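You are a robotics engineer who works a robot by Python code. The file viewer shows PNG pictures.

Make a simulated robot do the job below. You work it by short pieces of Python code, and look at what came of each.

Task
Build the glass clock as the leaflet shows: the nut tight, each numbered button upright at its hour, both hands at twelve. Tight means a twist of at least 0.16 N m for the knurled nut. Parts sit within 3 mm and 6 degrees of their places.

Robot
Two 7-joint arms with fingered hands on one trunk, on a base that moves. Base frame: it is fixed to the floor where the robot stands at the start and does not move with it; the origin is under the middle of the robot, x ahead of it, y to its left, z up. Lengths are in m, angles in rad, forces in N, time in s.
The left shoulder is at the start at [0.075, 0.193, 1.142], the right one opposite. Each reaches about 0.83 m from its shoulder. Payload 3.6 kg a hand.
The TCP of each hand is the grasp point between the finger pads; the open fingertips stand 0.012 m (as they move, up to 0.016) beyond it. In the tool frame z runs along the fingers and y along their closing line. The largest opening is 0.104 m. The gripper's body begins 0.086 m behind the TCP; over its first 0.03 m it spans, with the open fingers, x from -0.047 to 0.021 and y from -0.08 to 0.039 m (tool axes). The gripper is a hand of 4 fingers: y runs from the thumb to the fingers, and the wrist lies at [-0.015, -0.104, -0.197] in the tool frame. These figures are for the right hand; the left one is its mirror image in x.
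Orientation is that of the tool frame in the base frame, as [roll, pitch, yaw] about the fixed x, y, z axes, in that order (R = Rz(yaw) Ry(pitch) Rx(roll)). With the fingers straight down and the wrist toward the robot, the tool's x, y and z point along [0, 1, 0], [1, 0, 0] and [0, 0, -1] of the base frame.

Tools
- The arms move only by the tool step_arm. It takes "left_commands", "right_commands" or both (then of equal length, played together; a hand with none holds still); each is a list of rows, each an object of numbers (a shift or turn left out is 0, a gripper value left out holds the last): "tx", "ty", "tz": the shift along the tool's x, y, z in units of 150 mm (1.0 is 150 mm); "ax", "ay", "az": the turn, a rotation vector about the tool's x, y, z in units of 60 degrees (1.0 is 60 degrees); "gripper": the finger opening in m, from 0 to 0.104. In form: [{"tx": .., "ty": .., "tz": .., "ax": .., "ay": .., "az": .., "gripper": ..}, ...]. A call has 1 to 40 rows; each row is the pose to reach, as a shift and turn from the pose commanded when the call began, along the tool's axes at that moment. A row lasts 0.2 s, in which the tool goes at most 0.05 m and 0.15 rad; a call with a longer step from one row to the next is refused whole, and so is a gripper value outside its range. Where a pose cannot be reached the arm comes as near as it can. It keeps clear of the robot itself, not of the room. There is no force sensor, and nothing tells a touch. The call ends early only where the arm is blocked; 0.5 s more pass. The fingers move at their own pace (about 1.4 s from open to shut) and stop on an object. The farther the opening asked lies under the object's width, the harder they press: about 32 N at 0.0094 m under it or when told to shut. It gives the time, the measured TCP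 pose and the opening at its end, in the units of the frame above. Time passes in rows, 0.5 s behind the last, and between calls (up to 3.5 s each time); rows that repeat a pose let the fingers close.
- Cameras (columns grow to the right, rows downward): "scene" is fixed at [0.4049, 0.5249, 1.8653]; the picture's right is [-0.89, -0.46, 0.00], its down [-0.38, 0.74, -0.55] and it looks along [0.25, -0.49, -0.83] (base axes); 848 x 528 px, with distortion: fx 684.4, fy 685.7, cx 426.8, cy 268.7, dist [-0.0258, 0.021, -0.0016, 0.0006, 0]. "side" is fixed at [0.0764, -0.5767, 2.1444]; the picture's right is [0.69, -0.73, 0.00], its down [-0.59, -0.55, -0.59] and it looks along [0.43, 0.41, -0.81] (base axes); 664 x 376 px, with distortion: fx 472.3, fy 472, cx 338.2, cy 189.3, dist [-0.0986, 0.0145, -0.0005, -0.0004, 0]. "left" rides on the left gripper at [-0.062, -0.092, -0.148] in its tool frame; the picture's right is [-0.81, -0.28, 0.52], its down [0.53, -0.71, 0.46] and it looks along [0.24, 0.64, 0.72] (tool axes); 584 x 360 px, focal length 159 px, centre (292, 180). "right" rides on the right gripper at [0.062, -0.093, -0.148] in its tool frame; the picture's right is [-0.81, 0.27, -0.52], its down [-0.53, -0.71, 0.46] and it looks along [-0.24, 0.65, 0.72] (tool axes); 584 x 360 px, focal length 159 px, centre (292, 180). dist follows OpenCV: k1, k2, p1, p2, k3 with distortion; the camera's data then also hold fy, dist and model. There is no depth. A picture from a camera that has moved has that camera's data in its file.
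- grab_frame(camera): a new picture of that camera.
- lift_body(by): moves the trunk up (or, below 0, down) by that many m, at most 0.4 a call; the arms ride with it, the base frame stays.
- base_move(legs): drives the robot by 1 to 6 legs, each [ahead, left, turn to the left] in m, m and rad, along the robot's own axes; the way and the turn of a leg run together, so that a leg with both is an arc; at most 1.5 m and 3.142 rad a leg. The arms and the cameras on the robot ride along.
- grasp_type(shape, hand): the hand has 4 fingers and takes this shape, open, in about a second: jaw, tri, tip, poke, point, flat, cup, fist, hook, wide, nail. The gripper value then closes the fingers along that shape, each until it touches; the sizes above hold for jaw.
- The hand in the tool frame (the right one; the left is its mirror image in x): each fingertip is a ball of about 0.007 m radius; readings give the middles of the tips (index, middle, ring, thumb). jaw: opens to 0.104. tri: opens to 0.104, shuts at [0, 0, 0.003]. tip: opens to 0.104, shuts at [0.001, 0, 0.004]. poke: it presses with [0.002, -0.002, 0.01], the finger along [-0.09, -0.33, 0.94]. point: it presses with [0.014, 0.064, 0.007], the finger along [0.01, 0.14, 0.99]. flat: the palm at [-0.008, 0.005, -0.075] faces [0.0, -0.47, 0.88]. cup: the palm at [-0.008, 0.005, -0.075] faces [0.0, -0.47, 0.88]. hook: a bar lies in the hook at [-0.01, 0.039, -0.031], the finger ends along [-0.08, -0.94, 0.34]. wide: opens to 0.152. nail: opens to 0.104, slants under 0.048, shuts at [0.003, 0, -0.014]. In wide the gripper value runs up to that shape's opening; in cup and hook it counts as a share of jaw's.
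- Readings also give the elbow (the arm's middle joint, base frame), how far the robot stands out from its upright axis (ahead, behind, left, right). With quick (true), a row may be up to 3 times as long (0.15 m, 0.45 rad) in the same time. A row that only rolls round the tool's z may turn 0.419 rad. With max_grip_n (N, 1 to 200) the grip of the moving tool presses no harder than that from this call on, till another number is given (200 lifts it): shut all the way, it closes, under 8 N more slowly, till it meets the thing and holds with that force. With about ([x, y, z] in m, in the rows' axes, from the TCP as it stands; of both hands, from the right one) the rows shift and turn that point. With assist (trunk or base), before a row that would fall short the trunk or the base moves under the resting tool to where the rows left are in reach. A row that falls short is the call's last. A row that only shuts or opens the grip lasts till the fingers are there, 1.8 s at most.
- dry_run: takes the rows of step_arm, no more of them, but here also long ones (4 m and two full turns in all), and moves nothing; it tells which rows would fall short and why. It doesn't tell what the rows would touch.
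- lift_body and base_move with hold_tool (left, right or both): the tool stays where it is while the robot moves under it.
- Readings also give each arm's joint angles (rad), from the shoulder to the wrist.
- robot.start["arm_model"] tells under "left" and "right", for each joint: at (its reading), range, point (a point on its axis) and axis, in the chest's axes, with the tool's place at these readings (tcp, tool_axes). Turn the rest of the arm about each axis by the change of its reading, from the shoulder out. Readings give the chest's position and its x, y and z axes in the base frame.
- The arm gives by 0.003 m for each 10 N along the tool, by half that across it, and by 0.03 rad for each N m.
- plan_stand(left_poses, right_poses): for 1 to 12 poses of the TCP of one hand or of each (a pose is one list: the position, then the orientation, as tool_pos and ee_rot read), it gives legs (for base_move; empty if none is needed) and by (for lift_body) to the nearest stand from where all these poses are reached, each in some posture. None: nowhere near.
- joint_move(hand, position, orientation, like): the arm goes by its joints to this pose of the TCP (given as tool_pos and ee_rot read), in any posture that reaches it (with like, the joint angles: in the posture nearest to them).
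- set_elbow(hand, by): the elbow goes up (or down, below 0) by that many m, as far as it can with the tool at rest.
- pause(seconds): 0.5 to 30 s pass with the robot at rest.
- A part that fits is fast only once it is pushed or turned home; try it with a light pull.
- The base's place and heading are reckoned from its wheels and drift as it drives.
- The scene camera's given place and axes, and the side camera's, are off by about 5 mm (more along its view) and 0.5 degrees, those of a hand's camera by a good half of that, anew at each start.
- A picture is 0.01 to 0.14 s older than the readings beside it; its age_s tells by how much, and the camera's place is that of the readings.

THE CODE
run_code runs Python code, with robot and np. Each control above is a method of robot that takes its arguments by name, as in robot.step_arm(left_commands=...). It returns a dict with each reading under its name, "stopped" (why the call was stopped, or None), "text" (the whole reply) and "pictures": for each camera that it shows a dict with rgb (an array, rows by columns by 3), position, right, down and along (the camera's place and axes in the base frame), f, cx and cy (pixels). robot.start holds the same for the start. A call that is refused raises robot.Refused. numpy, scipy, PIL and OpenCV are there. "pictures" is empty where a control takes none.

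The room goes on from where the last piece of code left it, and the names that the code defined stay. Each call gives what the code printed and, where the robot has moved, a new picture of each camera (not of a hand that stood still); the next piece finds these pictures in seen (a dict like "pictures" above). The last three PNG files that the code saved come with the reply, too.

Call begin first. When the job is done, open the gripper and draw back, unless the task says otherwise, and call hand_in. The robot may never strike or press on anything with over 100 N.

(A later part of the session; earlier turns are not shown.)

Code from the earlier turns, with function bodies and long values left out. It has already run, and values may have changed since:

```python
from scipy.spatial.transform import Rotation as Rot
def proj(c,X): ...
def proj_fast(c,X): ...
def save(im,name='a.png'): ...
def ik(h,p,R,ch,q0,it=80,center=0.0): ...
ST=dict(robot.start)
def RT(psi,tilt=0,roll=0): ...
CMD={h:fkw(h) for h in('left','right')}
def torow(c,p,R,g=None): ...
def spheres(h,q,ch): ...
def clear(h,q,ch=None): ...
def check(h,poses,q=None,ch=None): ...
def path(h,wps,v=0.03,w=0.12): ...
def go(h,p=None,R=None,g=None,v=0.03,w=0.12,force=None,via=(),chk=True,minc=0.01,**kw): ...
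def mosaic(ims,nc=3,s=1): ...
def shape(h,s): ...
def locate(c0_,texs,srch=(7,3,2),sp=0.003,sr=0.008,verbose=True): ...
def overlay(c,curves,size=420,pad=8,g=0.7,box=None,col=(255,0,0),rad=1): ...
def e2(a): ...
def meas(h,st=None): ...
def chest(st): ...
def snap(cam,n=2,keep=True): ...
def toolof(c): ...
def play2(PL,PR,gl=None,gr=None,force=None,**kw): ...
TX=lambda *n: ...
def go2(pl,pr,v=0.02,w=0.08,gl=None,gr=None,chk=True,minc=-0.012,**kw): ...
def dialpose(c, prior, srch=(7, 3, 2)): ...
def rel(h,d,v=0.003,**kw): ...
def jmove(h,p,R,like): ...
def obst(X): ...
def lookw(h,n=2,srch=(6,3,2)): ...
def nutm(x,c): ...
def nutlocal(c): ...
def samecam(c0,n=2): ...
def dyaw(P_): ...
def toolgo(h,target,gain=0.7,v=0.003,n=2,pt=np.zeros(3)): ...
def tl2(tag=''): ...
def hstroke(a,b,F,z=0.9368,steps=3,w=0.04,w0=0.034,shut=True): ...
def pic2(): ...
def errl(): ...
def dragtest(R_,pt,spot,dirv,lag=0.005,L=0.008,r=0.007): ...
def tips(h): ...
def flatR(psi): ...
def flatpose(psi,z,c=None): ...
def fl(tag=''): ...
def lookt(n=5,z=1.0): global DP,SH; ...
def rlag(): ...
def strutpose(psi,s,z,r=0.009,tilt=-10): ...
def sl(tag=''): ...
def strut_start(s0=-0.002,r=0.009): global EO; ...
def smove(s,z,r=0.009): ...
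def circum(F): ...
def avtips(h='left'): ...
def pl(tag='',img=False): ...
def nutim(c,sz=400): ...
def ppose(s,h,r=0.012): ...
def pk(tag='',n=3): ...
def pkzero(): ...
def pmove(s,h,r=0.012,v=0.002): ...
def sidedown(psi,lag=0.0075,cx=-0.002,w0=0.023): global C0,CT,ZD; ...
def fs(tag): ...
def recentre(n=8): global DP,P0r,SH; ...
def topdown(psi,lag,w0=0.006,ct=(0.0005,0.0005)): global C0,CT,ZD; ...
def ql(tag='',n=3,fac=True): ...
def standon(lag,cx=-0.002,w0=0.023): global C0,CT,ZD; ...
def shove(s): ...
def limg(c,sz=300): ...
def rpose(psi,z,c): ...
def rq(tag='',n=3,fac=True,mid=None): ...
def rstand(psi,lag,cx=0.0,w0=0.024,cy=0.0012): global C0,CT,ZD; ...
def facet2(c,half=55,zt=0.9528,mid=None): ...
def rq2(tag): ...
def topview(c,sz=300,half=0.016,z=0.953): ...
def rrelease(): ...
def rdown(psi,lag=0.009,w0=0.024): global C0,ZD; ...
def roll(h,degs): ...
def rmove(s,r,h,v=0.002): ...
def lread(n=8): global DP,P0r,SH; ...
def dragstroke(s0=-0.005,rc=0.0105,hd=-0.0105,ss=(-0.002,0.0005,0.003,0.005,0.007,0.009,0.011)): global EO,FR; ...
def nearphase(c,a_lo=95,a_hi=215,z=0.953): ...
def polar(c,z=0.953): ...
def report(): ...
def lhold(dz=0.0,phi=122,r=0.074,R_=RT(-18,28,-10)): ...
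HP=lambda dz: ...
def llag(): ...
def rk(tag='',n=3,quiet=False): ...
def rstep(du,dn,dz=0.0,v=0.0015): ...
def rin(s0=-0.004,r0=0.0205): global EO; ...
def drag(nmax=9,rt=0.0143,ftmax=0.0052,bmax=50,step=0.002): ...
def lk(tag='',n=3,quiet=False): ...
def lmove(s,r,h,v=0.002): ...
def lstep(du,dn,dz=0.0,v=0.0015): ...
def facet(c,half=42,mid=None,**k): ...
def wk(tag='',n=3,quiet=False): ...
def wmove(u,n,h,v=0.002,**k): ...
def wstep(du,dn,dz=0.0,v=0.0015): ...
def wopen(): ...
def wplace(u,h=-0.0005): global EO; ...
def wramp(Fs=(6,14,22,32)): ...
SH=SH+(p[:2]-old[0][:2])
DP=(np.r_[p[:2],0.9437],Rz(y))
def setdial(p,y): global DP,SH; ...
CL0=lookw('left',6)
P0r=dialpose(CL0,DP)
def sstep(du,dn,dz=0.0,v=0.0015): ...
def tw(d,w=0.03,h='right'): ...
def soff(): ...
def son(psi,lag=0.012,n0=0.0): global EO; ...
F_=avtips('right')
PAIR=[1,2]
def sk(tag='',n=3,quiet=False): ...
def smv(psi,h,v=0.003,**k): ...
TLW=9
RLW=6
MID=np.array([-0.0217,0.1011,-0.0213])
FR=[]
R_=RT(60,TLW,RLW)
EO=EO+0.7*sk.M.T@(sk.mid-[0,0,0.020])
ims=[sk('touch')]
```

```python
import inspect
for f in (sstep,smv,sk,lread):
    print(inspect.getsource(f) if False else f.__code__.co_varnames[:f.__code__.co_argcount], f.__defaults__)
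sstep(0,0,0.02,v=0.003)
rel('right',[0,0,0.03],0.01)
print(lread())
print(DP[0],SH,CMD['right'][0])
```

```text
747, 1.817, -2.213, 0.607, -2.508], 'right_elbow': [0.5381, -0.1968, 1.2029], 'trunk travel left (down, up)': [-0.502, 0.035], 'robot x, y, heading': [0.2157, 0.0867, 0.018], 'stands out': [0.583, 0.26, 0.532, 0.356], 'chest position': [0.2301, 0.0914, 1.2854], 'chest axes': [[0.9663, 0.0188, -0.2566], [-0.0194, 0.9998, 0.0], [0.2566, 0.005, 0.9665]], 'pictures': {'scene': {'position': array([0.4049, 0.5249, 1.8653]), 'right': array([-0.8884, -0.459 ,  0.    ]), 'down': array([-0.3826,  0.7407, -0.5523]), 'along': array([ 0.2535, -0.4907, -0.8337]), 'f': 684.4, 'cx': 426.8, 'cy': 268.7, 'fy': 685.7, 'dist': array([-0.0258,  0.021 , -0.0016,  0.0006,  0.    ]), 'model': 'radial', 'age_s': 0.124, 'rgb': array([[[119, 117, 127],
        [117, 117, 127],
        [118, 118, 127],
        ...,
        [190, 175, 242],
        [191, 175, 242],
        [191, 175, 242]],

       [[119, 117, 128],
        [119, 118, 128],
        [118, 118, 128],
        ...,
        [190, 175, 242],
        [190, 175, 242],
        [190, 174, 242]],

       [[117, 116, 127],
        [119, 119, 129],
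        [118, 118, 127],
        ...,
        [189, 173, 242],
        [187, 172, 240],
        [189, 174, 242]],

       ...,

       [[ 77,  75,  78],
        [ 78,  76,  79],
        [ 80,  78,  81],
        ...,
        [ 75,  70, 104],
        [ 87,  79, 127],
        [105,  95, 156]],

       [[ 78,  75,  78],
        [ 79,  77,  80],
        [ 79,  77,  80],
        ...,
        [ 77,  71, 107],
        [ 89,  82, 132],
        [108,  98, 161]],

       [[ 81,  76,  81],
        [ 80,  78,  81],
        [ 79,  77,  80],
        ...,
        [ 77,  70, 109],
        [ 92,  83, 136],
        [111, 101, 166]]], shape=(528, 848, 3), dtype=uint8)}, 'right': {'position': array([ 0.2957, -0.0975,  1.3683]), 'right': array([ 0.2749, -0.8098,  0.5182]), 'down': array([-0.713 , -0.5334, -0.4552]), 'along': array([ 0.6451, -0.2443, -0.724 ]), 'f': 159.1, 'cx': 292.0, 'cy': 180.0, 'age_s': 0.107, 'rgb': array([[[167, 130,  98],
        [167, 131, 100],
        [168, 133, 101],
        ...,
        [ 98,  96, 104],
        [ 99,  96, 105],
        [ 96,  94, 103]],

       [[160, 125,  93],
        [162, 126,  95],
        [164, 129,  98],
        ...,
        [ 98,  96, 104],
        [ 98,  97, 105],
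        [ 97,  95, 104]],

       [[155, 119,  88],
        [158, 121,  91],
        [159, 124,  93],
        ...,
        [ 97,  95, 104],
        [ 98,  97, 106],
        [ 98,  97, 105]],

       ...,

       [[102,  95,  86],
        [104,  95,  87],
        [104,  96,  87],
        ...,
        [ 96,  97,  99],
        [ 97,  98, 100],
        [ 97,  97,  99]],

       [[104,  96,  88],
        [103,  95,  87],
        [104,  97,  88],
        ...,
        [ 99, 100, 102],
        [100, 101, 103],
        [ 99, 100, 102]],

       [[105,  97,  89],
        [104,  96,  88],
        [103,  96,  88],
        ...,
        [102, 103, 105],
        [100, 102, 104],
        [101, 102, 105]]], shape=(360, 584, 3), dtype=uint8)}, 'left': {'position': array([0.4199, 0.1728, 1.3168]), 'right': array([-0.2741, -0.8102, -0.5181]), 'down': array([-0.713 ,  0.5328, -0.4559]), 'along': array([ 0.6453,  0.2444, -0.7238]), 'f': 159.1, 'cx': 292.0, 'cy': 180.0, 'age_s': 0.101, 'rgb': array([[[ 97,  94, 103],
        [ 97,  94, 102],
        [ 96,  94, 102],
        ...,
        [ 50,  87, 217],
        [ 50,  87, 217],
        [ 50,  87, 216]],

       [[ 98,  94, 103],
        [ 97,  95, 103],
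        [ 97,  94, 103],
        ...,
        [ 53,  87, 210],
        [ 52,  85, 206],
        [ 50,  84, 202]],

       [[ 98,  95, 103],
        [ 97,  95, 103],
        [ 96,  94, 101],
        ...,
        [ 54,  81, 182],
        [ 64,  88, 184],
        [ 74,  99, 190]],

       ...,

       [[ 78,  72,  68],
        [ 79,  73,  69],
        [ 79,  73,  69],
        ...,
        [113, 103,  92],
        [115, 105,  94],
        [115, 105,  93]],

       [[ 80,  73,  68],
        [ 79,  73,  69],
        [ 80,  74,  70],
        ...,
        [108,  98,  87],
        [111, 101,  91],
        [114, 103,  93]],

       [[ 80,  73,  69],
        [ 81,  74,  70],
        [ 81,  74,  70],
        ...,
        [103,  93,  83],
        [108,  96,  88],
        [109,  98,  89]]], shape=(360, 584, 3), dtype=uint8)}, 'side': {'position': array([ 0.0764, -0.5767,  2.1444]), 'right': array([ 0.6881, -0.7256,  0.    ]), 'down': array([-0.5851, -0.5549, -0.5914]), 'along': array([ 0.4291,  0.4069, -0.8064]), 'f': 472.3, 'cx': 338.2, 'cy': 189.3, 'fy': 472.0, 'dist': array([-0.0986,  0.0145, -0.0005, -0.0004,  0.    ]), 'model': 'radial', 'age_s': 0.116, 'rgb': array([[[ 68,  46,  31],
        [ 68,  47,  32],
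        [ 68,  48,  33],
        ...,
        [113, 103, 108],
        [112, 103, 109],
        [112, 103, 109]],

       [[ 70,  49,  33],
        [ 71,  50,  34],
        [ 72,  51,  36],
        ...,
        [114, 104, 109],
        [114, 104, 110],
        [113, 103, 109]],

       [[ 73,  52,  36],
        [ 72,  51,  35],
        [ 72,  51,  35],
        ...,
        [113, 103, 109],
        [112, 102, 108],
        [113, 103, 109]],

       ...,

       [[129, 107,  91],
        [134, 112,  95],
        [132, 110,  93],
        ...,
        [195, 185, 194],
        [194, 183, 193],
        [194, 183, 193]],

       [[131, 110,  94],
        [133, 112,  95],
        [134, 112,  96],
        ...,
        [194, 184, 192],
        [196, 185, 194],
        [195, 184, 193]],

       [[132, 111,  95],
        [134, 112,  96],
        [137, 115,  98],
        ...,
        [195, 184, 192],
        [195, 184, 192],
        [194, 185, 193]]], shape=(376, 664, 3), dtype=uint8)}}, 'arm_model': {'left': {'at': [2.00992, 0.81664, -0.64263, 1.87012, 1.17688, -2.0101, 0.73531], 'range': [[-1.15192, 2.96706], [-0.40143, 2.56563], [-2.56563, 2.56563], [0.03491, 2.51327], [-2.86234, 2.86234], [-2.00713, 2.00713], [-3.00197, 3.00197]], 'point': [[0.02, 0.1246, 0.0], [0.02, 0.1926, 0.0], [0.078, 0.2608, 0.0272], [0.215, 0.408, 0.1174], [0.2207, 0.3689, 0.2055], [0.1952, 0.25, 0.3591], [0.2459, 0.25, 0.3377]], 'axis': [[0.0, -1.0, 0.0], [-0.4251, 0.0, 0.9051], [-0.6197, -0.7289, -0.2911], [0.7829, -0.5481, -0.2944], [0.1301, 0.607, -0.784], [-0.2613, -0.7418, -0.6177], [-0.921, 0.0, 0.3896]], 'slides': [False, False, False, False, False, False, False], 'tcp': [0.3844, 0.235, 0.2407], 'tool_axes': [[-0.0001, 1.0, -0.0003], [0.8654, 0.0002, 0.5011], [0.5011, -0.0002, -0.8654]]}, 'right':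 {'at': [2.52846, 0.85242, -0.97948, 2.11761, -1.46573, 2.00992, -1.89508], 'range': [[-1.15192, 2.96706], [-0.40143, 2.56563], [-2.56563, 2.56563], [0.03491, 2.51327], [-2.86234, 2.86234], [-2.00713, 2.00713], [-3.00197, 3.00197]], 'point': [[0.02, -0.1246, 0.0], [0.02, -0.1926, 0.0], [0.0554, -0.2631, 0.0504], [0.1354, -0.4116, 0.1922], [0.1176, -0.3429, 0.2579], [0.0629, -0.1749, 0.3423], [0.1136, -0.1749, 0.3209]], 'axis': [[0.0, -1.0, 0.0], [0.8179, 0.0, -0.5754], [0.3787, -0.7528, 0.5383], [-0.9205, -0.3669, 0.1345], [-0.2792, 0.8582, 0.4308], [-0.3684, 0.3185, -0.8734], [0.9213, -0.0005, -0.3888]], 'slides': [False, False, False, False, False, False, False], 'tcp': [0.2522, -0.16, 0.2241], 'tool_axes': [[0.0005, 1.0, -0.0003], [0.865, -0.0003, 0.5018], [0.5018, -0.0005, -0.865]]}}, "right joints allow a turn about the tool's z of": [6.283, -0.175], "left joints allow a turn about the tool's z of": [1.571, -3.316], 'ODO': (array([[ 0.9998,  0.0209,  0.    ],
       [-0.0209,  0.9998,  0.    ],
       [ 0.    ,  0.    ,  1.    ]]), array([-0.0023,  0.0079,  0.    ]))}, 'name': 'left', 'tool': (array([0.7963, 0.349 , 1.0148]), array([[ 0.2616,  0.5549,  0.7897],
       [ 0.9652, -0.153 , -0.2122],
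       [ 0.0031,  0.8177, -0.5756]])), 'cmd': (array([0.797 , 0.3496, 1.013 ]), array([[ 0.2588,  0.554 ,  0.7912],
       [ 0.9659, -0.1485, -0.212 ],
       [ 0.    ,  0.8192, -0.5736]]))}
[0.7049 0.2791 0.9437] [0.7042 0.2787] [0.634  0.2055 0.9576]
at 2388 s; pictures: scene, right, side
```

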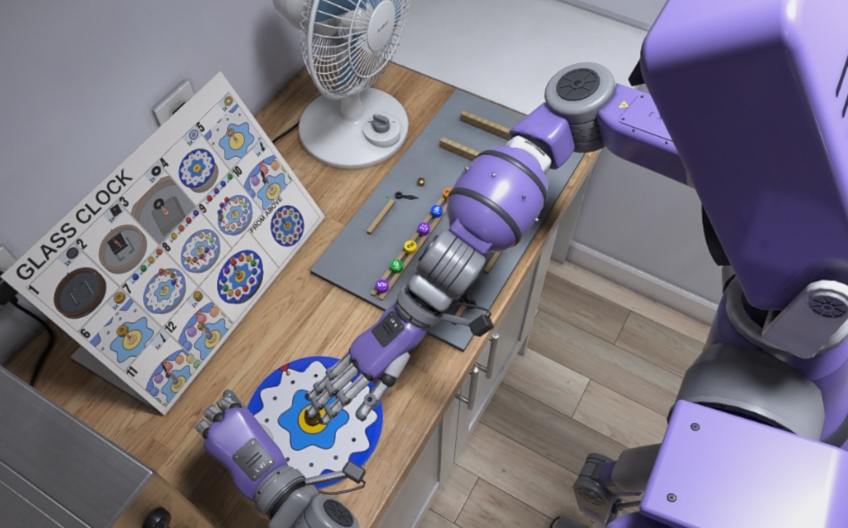

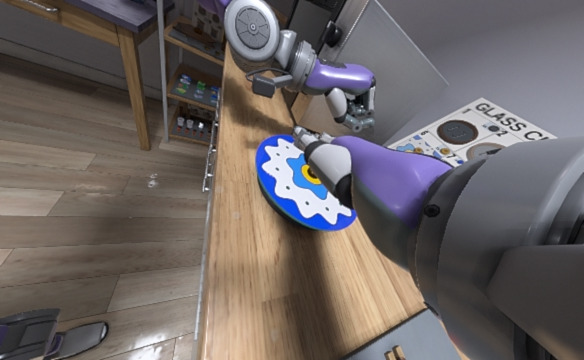

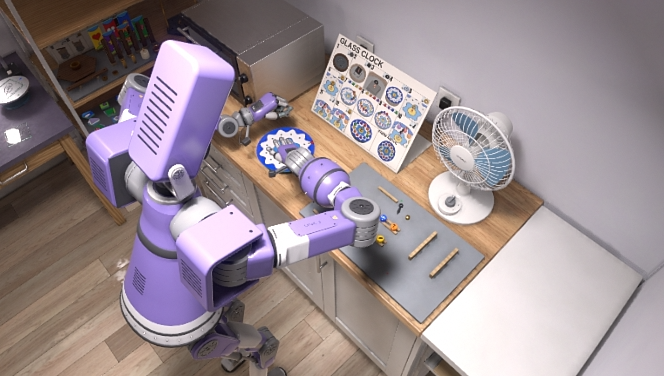

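```python
_=lread()
import types
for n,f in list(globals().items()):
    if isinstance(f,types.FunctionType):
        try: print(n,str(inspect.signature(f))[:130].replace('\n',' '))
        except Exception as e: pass
```

```text
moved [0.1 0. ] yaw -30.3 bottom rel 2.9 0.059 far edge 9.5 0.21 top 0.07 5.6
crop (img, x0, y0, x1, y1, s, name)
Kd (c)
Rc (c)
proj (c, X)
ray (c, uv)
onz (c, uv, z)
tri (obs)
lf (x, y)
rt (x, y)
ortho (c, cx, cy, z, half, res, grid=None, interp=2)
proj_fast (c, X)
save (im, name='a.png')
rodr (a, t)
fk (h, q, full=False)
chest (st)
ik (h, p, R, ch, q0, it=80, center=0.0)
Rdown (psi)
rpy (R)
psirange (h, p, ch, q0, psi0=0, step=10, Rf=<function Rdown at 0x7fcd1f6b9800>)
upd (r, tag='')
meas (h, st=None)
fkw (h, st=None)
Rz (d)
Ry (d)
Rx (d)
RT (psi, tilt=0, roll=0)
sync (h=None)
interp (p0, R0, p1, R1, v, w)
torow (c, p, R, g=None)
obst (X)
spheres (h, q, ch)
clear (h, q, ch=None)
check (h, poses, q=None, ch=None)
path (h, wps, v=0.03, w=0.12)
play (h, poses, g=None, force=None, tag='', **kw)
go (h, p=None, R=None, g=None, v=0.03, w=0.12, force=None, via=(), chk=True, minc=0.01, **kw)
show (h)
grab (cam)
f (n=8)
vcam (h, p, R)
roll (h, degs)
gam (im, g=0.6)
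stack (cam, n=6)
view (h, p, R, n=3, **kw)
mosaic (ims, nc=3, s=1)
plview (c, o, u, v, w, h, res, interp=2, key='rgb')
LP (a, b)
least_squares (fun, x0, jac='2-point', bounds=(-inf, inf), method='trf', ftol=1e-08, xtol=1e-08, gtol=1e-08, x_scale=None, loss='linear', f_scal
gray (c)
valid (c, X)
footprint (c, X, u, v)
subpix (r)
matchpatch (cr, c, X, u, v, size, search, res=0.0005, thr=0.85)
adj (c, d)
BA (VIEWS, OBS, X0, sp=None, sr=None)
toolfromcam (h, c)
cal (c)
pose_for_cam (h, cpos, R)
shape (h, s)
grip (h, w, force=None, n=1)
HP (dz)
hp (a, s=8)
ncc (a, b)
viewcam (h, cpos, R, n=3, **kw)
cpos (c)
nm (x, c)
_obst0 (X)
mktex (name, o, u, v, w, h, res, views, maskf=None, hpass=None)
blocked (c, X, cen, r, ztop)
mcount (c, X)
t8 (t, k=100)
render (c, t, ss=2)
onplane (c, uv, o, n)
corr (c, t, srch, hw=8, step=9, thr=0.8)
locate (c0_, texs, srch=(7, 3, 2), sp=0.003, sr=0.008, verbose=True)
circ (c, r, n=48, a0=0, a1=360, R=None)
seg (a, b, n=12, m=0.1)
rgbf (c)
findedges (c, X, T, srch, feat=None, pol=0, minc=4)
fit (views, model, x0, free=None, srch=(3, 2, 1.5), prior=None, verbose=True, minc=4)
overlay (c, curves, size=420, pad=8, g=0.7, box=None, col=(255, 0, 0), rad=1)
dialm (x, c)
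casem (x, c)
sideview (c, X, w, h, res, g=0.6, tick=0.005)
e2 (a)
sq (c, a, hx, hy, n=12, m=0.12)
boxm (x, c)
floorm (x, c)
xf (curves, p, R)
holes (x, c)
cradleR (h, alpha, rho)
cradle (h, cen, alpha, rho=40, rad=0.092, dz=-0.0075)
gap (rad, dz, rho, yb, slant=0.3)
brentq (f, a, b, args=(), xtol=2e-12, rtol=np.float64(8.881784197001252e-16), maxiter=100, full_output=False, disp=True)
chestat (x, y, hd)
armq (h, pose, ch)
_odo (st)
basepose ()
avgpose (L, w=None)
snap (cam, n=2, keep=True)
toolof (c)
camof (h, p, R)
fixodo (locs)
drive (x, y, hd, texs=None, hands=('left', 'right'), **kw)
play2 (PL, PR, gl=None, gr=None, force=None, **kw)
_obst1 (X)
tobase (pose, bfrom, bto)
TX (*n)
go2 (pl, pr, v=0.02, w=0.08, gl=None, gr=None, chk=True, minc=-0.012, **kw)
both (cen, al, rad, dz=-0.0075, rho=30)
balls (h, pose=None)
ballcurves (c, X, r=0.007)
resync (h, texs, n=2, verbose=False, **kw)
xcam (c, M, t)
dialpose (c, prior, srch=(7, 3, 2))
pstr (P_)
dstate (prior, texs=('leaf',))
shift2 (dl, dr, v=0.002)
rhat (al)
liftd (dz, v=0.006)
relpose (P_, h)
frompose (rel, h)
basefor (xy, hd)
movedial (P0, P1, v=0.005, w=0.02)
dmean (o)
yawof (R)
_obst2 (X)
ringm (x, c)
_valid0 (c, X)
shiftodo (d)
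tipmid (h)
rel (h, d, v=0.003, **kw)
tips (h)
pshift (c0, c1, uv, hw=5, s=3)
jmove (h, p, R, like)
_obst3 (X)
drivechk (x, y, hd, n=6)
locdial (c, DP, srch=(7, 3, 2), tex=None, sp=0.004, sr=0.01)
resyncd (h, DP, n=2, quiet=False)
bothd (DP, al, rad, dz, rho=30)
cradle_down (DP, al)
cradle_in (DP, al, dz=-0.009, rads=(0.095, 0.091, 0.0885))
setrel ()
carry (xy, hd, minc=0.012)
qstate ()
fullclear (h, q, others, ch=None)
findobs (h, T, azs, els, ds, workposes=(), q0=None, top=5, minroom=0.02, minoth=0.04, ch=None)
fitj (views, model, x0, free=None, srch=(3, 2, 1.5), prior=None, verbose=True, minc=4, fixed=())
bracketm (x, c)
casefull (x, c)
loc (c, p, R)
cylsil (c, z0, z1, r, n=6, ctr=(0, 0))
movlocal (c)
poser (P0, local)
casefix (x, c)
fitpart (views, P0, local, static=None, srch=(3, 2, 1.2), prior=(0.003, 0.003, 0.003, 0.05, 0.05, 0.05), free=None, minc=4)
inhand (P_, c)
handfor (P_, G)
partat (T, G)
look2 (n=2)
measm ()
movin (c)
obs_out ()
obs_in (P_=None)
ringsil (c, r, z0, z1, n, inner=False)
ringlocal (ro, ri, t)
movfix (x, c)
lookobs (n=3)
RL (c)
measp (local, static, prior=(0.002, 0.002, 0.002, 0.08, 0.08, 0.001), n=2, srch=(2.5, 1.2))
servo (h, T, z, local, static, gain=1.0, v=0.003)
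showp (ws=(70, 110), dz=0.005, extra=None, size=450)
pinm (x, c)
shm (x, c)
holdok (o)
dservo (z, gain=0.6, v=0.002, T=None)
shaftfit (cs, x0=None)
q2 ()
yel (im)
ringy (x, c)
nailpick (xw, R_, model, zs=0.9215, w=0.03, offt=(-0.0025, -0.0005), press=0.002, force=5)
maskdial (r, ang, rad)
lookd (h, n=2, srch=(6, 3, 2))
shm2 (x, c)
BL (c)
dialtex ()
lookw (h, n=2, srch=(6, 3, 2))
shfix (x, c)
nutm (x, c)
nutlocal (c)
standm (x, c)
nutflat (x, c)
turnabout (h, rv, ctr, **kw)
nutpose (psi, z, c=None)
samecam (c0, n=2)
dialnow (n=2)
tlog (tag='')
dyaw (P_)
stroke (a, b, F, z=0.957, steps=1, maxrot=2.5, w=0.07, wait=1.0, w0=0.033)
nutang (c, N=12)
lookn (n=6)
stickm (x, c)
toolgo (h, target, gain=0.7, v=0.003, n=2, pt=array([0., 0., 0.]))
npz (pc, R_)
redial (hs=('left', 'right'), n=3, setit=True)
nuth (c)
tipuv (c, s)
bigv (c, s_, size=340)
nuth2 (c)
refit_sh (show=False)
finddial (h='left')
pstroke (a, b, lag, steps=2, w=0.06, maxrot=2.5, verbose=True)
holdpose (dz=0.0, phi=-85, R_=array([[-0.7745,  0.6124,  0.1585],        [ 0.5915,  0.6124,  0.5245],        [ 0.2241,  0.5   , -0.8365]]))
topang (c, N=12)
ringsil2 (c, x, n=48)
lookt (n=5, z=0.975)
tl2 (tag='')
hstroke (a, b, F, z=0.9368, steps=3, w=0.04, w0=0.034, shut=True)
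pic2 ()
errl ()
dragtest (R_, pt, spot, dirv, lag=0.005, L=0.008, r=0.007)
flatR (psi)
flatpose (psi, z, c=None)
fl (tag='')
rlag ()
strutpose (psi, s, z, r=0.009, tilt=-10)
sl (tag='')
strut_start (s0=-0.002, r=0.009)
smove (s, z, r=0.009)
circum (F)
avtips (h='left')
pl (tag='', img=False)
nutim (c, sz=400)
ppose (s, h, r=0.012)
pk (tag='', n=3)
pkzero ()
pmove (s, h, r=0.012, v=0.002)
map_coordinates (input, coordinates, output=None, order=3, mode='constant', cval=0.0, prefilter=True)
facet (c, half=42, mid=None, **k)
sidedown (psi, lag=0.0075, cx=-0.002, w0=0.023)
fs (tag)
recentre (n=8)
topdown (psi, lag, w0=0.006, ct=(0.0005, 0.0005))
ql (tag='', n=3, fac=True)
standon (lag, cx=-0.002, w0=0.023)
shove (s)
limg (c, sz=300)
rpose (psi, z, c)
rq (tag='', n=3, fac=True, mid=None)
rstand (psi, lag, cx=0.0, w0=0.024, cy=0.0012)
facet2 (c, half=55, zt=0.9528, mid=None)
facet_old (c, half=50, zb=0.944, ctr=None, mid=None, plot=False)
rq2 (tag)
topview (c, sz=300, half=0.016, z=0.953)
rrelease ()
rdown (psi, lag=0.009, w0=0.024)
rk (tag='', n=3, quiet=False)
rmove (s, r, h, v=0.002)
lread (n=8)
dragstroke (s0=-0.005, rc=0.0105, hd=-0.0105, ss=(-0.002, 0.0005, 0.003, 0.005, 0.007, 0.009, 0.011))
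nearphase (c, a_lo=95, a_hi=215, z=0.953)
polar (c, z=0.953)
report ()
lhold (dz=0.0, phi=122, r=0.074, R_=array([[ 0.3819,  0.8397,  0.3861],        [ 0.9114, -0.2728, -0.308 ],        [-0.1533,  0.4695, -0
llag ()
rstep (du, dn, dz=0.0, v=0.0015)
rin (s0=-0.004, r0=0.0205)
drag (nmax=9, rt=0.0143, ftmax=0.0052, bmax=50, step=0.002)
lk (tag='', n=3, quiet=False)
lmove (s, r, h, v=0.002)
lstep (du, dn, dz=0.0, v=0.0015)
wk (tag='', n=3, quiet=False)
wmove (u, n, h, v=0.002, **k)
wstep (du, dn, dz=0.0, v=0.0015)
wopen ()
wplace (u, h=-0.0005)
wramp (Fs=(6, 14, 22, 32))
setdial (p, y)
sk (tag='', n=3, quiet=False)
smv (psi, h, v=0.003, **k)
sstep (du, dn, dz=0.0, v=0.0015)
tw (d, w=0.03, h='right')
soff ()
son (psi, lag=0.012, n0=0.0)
at 2388 s; pictures: none, as the robot has not moved
```

```python
c=snap('left',8)
X=np.r_[SH,0.95]
uv=proj(c,X); print(uv, np.linalg.norm(c['position']-X))
u,v=np.round(np.ravel(uv)).astype(int)
import cv2
im=cv2.resize(np.clip(c['rgb'][v-45:v+45,u-55:u+55],0,255).astype(np.uint8),None,fx=8,fy=8,interpolation=cv2.INTER_CUBIC)
save(im,'a.png')
print(ST.keys() if isinstance(ST,dict) else type(ST))
print({k:v for k,v in ST.items() if k not in('pictures','text','arm_model','ODO')})
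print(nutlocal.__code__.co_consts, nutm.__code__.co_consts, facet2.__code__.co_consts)
print(RT(30,20,10))
```

```text
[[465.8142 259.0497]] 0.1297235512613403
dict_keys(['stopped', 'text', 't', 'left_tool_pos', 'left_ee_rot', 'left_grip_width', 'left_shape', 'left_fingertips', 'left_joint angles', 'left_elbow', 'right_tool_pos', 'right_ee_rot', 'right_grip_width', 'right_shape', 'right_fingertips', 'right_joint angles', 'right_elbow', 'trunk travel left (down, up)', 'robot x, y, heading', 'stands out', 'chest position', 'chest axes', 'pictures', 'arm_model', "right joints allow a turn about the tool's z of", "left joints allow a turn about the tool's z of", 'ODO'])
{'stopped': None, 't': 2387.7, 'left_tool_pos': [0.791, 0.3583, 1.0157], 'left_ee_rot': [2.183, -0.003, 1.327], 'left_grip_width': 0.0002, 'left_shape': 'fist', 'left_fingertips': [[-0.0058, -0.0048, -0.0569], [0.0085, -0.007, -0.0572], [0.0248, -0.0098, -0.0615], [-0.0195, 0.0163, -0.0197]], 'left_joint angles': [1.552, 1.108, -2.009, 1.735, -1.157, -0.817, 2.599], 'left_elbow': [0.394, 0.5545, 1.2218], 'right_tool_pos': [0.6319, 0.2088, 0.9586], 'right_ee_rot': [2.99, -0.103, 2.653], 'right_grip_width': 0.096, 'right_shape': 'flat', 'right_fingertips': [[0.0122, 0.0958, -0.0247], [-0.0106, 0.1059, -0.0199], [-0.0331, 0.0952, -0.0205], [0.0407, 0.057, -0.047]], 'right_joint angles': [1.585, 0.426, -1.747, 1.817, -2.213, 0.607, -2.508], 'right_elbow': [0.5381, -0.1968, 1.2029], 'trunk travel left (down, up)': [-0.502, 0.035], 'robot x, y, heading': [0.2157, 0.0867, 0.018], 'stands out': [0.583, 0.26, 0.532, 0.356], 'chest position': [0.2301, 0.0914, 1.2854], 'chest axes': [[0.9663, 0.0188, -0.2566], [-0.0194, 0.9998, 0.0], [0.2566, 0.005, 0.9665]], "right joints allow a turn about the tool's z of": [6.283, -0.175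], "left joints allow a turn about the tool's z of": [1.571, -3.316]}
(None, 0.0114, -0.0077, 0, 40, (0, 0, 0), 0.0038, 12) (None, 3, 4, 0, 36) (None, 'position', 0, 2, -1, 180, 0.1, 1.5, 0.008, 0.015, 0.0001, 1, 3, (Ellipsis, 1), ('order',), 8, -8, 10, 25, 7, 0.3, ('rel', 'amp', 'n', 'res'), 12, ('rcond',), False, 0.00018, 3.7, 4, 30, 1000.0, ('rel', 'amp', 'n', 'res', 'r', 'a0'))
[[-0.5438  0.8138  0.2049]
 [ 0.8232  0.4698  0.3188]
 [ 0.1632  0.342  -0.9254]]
at 2388 s; pictures: a.png
```

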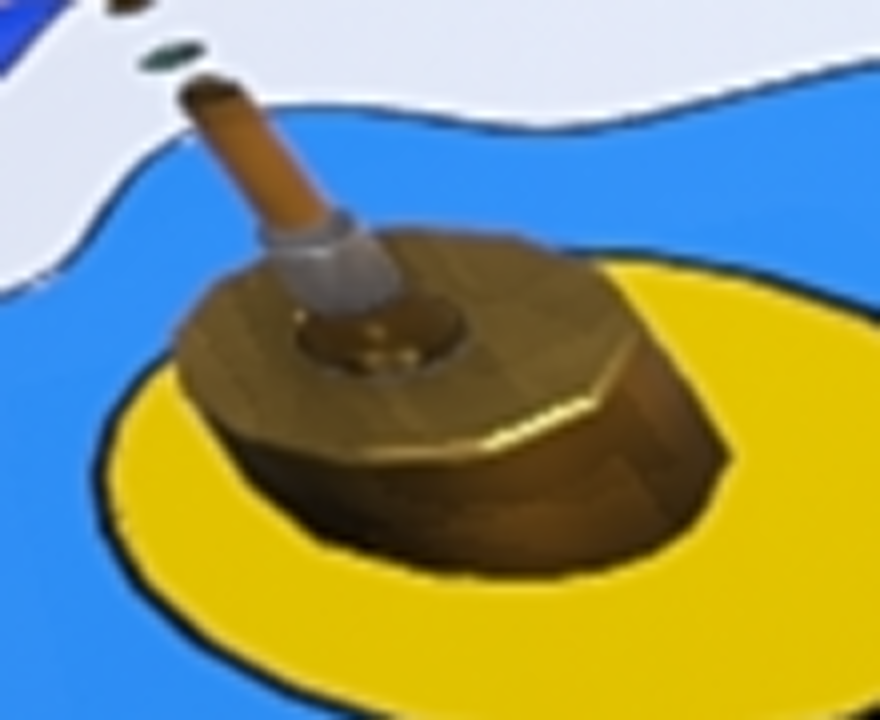

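```python
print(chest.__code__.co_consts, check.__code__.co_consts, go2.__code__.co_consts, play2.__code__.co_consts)
ch=chest(ST)
print(type(ch),[np.shape(x) for x in ch])
PB={'left':np.array([-0.0022,0.0005,0.003]),'right':np.array([0.0022,0.0005,0.003])}
def pokepose(h,X,R_): return (np.asarray(X)-R_@PB[h],R_)
out=ik('right',*pokepose('right',np.r_[SH,0.952],RT(60,40)),ch,np.array(ST['right_joint angles']))
print(out)
for h,psis in (('right',range(30,121,15)),('left',range(-30,-121,-15))):
  for tl in (20,35,50,65):
    q=np.array(ST[h+'_joint angles']); row=[]
    for ps in psis:
        o_=ik(h,*pokepose(h,np.r_[SH,0.952],RT(ps,tl)),ch,q,it=150)
        q=o_[0]; row.append('%d:%s'%(ps,np.round(o_[1:],3)))
    print(h,tl,' '.join(row))
```

```text
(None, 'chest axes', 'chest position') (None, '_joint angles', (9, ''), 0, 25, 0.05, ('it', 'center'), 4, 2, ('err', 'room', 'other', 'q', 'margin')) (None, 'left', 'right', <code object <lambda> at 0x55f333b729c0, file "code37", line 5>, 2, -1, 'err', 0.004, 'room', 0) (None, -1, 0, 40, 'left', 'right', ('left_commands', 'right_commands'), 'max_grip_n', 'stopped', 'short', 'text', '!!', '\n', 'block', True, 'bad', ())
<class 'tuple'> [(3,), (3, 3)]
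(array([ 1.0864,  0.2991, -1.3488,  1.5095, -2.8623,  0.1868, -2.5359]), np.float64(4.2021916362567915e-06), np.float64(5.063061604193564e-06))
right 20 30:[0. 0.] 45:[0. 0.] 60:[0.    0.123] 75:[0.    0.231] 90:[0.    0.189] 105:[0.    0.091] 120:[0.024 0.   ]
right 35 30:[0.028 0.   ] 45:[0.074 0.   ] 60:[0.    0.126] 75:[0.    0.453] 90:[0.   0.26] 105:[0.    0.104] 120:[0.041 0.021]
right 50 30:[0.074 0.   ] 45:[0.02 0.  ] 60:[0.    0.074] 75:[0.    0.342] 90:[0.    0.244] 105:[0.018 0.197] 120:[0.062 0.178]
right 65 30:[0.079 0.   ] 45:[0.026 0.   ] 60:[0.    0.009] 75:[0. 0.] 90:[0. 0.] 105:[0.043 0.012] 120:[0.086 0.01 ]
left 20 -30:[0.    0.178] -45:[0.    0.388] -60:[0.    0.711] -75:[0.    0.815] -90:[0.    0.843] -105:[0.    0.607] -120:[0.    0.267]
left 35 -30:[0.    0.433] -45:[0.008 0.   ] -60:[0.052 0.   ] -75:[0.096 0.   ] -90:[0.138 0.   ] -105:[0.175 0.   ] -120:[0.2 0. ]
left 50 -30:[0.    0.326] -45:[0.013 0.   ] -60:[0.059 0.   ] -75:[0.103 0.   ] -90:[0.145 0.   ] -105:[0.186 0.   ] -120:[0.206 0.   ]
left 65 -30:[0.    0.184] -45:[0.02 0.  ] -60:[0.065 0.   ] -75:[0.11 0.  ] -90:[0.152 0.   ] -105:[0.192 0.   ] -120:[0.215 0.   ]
at 2388 s; pictures: none, as the robot has not moved
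```

```python
rng=np.random.default_rng(0)
def bestik(h,p,R_,ch,seeds=(),n=8):
    lim=np.array(robot.start['arm_model'][h]['range']); res=[]
    for q0 in list(seeds)+[lim[:,0]+(lim[:,1]-lim[:,0])*rng.uniform(0.15,0.85,7) for _ in range(n)]:
        q,e,m=ik(h,p,R_,ch,np.array(q0),it=100,center=0.05)
        if e<0.002: res.append((m,q))
    res.sort(key=lambda t:-t[0]); return res
import time; t0=time.time()
for h,psis in (('right',(60,75,90,105)),('left',(-60,-75,-90,-105))):
  for tl in (20,35,50):
    for ps in psis:
        r_=bestik(h,*pokepose(h,np.r_[SH,0.952],RT(ps,tl)),ch,[ST[h+'_joint angles']],n=5)
        if r_: print(h,tl,ps,round(r_[0][0],2),np.round(r_[0][1],2),np.round(clear(h,r_[0][1],ch),3))
        else: print(h,tl,ps,'none')
print(time.time()-t0)
```

```text
Traceback (most recent call last):
  File "code272", line 13, in <module>
    if r_: print(h,tl,ps,round(r_[0][0],2),np.round(r_[0][1],2),np.round(clear(h,r_[0][1],ch),3))
                                                                ~~~~~~~~^^^^^^^^^^^^^^^^^^^^^^^^
numpy._core._exceptions._UFuncNoLoopError: ufunc 'multiply' did not contain a loop with signature matching types (dtype('<U32'), dtype('float64')) -> None
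at 2388 s; pictures: none, as the robot has not moved
```

```python
t0=time.time()
for h,psis in (('right',(60,75,90,105)),('left',(-60,-75,-90,-105))):
  for tl in (20,35,50):
    for ps in psis:
        r_=bestik(h,*pokepose(h,np.r_[SH,0.952],RT(ps,tl)),ch,[ST[h+'_joint angles']],n=5)
        if r_: print(h,tl,ps,round(r_[0][0],2),np.round(r_[0][1],2),clear(h,r_[0][1],ch))
        else: print(h,tl,ps,'none')
print(time.time()-t0)
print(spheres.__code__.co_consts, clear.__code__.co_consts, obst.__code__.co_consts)
```

```text
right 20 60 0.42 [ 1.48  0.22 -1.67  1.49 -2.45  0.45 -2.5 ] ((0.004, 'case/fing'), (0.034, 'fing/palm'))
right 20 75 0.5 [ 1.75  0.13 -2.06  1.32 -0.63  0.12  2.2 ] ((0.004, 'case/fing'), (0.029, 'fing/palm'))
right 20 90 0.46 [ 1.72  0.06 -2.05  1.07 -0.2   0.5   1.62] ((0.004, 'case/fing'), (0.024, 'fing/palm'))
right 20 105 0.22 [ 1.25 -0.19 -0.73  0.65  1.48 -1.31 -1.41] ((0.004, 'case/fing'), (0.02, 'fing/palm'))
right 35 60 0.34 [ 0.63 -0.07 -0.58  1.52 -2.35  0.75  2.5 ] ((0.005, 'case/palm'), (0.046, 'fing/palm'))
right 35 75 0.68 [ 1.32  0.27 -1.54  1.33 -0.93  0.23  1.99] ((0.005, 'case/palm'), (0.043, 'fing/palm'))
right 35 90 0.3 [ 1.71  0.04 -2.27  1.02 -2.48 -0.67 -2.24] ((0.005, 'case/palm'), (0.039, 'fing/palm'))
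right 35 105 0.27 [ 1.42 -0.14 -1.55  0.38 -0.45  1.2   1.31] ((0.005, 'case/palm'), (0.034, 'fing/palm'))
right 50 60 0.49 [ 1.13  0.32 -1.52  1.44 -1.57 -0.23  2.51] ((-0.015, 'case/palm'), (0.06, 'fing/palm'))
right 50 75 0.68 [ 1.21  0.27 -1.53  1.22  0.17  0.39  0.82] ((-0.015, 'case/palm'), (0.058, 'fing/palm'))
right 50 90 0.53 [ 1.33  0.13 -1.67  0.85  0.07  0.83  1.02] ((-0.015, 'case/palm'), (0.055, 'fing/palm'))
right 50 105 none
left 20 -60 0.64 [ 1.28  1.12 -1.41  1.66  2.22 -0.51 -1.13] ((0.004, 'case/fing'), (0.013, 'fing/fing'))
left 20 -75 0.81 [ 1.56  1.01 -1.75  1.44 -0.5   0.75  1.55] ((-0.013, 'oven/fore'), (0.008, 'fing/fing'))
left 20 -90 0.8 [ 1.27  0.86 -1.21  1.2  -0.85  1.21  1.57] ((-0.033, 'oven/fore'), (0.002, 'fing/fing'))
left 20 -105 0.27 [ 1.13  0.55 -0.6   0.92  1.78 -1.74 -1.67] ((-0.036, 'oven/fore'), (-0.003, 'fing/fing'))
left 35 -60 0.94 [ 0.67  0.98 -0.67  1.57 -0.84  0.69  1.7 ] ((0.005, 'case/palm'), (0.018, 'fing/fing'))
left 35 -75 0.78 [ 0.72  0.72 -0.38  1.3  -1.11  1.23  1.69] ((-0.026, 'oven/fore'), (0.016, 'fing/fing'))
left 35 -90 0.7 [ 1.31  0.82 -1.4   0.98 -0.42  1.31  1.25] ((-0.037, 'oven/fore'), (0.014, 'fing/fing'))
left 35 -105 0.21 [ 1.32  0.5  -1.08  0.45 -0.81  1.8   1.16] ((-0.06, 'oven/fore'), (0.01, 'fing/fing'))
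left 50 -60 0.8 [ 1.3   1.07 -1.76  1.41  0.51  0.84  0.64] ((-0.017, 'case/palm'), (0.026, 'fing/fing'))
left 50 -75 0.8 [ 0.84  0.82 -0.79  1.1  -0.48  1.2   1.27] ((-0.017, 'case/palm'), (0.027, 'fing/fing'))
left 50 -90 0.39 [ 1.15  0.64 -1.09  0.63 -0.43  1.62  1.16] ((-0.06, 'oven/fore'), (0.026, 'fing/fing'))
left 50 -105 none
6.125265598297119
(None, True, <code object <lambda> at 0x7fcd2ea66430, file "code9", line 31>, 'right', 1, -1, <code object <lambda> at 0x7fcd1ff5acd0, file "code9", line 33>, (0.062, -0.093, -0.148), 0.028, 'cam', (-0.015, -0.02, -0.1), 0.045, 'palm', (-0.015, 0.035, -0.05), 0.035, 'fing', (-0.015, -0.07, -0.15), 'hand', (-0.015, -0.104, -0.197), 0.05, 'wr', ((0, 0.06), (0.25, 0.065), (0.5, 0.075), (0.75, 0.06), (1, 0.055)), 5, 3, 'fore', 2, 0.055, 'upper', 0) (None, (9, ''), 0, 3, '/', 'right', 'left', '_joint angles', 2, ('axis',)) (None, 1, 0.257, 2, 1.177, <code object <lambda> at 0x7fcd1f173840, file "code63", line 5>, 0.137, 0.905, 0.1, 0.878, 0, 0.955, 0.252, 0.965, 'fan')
at 2388 s; pictures: none, as the robot has not moved
```

```python
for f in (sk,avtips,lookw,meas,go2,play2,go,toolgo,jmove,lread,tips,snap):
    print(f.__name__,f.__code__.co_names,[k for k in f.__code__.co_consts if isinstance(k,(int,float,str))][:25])
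CB=snap('left',8)   # before picture of the nut
DPB=(DP[0].copy(),DP[1].copy()); 
rel('right',[0,-0.01,0.06],0.02)
shape('right','poke')
print(ST['right_fingertips'])
```

```text
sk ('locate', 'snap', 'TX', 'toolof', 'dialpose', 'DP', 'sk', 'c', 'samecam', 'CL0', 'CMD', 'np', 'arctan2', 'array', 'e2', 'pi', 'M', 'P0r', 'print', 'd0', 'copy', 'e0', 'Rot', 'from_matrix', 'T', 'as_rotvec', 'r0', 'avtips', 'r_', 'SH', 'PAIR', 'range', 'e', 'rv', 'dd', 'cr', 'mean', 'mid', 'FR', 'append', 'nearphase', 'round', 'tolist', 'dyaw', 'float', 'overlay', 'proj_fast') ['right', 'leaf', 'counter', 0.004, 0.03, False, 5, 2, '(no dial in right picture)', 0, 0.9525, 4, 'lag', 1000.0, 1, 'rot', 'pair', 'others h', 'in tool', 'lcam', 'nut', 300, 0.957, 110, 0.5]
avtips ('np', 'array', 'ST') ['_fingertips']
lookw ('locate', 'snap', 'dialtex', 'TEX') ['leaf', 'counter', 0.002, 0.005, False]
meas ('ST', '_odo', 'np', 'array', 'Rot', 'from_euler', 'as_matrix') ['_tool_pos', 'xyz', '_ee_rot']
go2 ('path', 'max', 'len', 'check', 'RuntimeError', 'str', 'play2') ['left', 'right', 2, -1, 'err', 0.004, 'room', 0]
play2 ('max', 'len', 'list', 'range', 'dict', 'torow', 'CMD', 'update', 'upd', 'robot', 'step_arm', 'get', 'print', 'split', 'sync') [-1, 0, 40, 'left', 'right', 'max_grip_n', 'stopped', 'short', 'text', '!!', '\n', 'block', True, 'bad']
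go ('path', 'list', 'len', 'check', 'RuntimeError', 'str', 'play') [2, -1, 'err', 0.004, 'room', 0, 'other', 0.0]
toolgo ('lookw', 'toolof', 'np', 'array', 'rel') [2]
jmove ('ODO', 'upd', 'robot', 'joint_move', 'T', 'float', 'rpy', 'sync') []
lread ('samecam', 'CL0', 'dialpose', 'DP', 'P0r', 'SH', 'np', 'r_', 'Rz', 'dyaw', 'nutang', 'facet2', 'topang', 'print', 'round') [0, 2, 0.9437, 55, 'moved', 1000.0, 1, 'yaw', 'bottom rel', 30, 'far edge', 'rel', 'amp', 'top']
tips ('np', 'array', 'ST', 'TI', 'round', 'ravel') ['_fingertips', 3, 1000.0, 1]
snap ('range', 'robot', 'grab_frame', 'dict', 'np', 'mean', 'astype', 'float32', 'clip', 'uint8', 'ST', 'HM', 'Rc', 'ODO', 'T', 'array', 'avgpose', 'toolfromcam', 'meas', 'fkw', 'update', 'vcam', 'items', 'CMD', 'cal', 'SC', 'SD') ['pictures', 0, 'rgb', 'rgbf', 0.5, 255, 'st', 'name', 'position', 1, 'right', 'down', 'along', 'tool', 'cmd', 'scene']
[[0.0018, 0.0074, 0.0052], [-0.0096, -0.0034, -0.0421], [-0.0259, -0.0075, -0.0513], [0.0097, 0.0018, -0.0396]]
at 2390 s; pictures: scene, right, side
```

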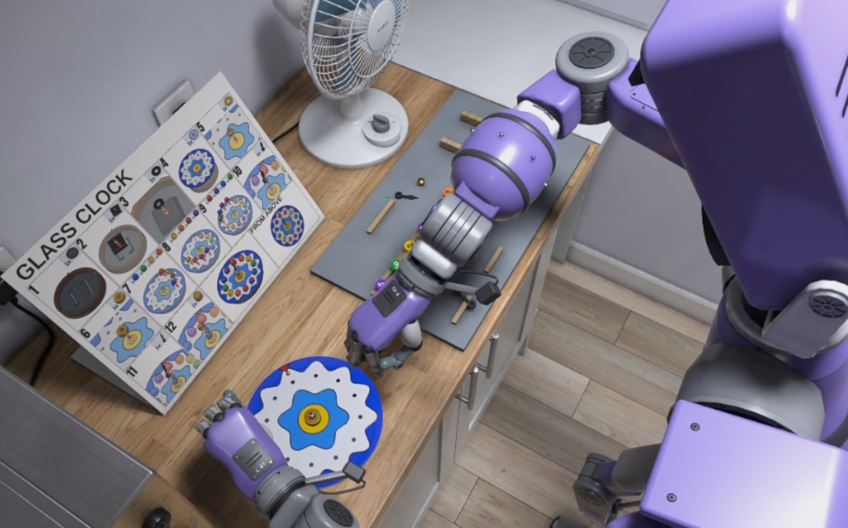

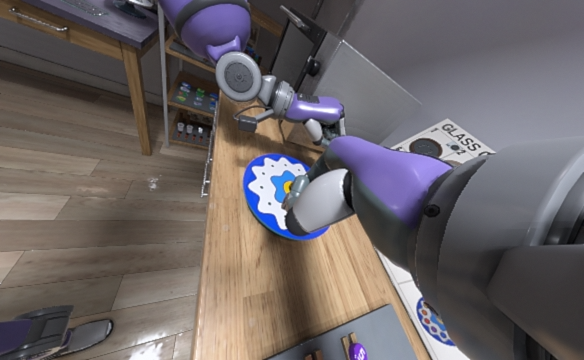

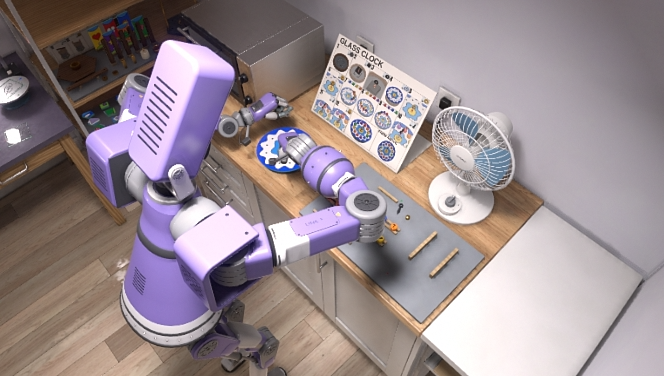

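```python
PHI=-120.
RC={'right':RT(97,33),'left':RT(-60,33)}
def az(h,d=0): return PHI+d+(180 if h=='left' else 0)
def uvec(a): return np.array([np.cos(np.radians(a)),np.sin(np.radians(a)),0.])
X=np.r_[SH,0]+0.03*uvec(az('right'))+[0,0,0.99]
P_=pokepose('right',X,RC['right'])
pp=path('right',[P_],0.03,0.1)
print(check('right',pp))
```

```text
{'err': np.float64(0.0068), 'room': (0.043, 'case/fing'), 'other': (0.052, 'fing/palm'), 'q': array([ 1.87,  0.07, -2.38,  1.13, -2.48, -0.78, -2.2 ]), 'margin': 0.19}
at 2390 s; pictures: none, as the robot has not moved
```

```python
rows=[torow(CMD['right'],p,R_) for p,R_ in pp]
r=robot.dry_run(right_commands=rows); print(r['text'][:700])
```

```text
every row is in reach
right fingertips at the last pose, as now bent (base frame): [[0.687, 0.264, 0.993], [0.703, 0.232, 1.027], [0.72, 0.227, 1.033], [0.683, 0.234, 1.028]]
at 2390 s; pictures: scene, side
```

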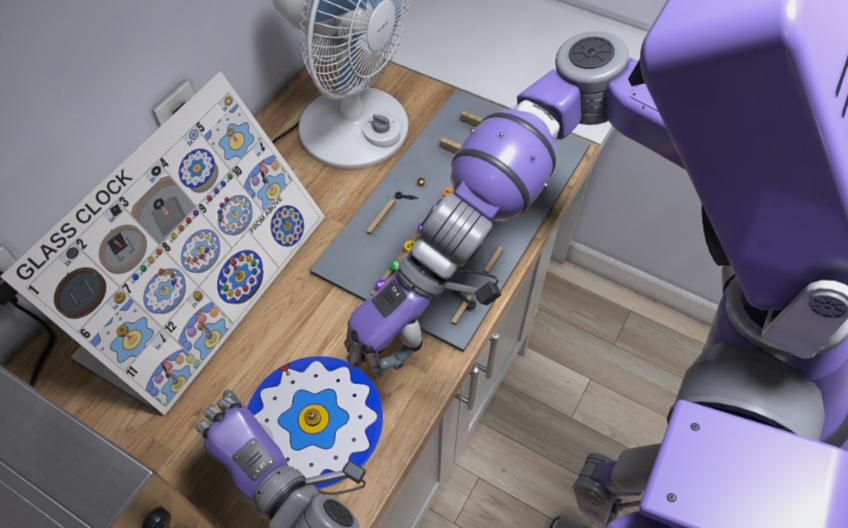

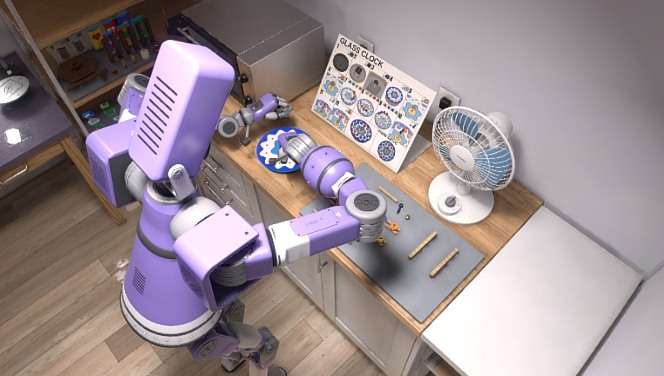

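```python
go('right',P_[0]+[0,0,0.015],P_[1],v=0.02,w=0.07,chk=False)
c=lookw('right'); T_=toolof(c); print('cam-based tool - cmd',np.round((T_[0]-CMD['right'][0])*1e3,1), 'meas-cmd',np.round((meas('right')[0]-CMD['right'][0])*1e3,1), ST['right_joint angles'])
X=np.r_[SH,0]+0.028*uvec(az('right'))+[0,0,0.965]
P_=pokepose('right',X,RC['right'])
go('right',P_[0]-(T_[0]-CMD['right'][0]),P_[1],v=0.008,chk=False)
c=lookw('right'); T_=toolof(c); print('cam-based tool - cmd',np.round((T_[0]-CMD['right'][0])*1e3,1), 'meas-cmd',np.round((meas('right')[0]-CMD['right'][0])*1e3,1), ST['right_fingertips'][0])
cl=snap('left',6)
uv=np.ravel(proj(cl,np.r_[SH,0.96])); u,v=np.round(uv).astype(int)
save(cv2.resize(np.clip(cl['rgb'][v-85:v+35,u-80:u+70],0,255).astype(np.uint8),None,fx=6,fy=6,interpolation=cv2.INTER_CUBIC),'a.png')
```

```text
cam-based tool - cmd [ 0.3 -1.5  3.1] meas-cmd [ 1.4 -1.1  2.1] [1.885, 0.115, -2.292, 1.162, -2.606, -0.745, -2.105]
cam-based tool - cmd [-0.5 -1.5  3.5] meas-cmd [0.8 0.1 2.4] [0.0029, 0.0017, 0.0027]
at 2395 s; pictures: scene, right, side, a.png
```

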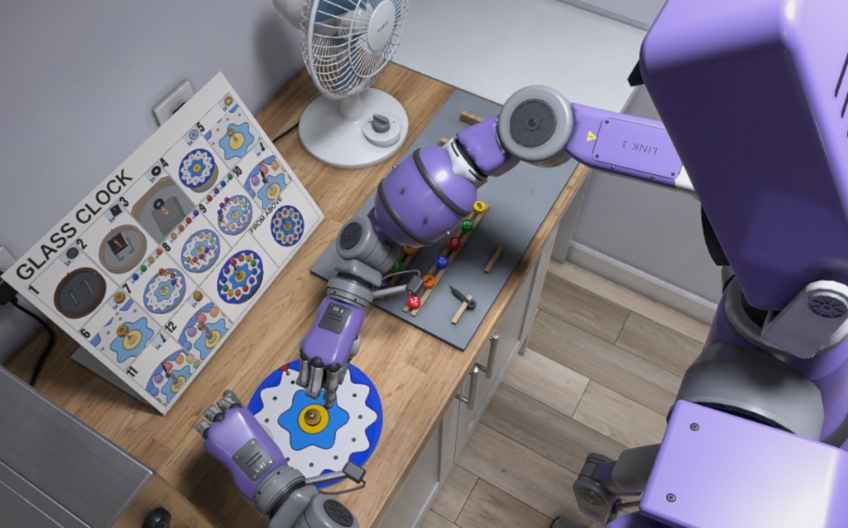

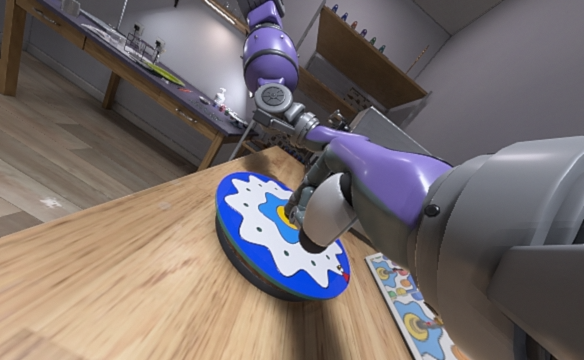

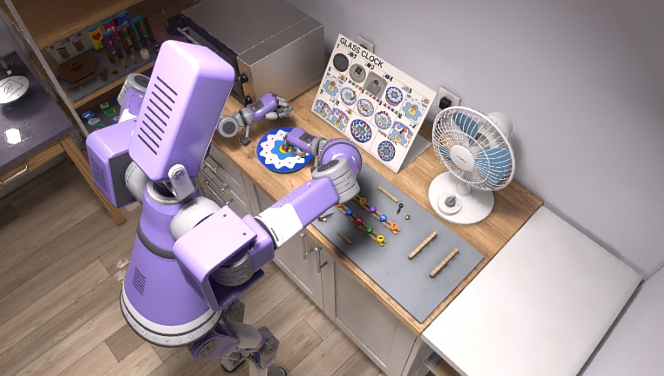

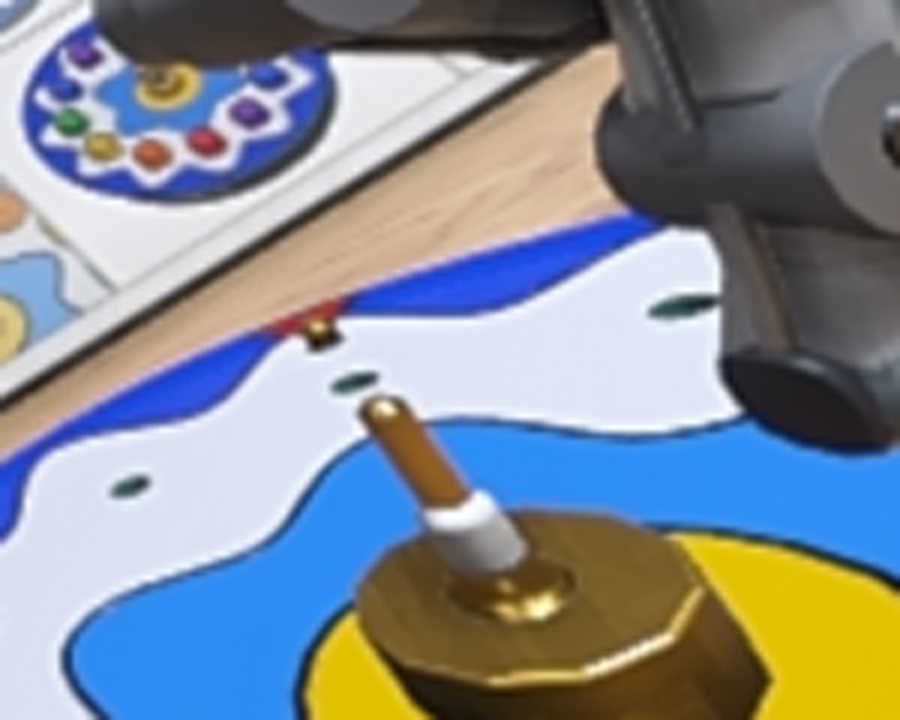

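```python
rel('left',[0,0,0.025],0.01)
shape('left','poke')
X=np.r_[SH,0]+0.05*uvec(az('left'))+[0,0,1.0]
P1=pokepose('left',X,RC['left'])
X=np.r_[SH,0]+0.028*uvec(az('left'))+[0,0,0.968]
P2=pokepose('left',X,RC['left'])
pp=path('left',[P1,P2],0.02,0.08); print(check('left',pp))
go('left',*P1,v=0.02,w=0.08,minc=0.0)
c=lookw('left'); T_=toolof(c); print('cam-based tool - cmd',np.round((T_[0]-CMD['left'][0])*1e3,1), 'meas-cmd',np.round((meas('left')[0]-CMD['left'][0])*1e3,1), ST['left_joint angles'],ST['left_fingertips'][0])
```

```text
{'err': np.float64(0.0773), 'room': (0.018, 'case/fing'), 'other': (-0.046, 'fing/fing'), 'q': array([ 2.04,  1.04, -2.57,  1.84, -1.73, -0.45,  3.  ]), 'margin': 0.0}
Traceback (most recent call last):
  File "code278", line 8, in <module>
    go('left',*P1,v=0.02,w=0.08,minc=0.0)
    ~~^^^^^^^^^^^^^^^^^^^^^^^^^^^^^^^^^^^
  File "code9", line 80, in go
    if c['err']>0.004 or c['room'][0]<minc or c['other'][0]<0.0: raise RuntimeError(str(c))
                                                                 ^^^^^^^^^^^^^^^^^^^^^^^^^^
RuntimeError: {'err': np.float64(0.0773), 'room': (0.03, 'oven/palm'), 'other': (-0.021, 'fing/fing'), 'q': array([ 2.13,  1.1 , -2.57,  1.88, -1.71, -0.36,  3.  ]), 'margin': 0.0}
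at 2398 s; pictures: scene, left, side
```

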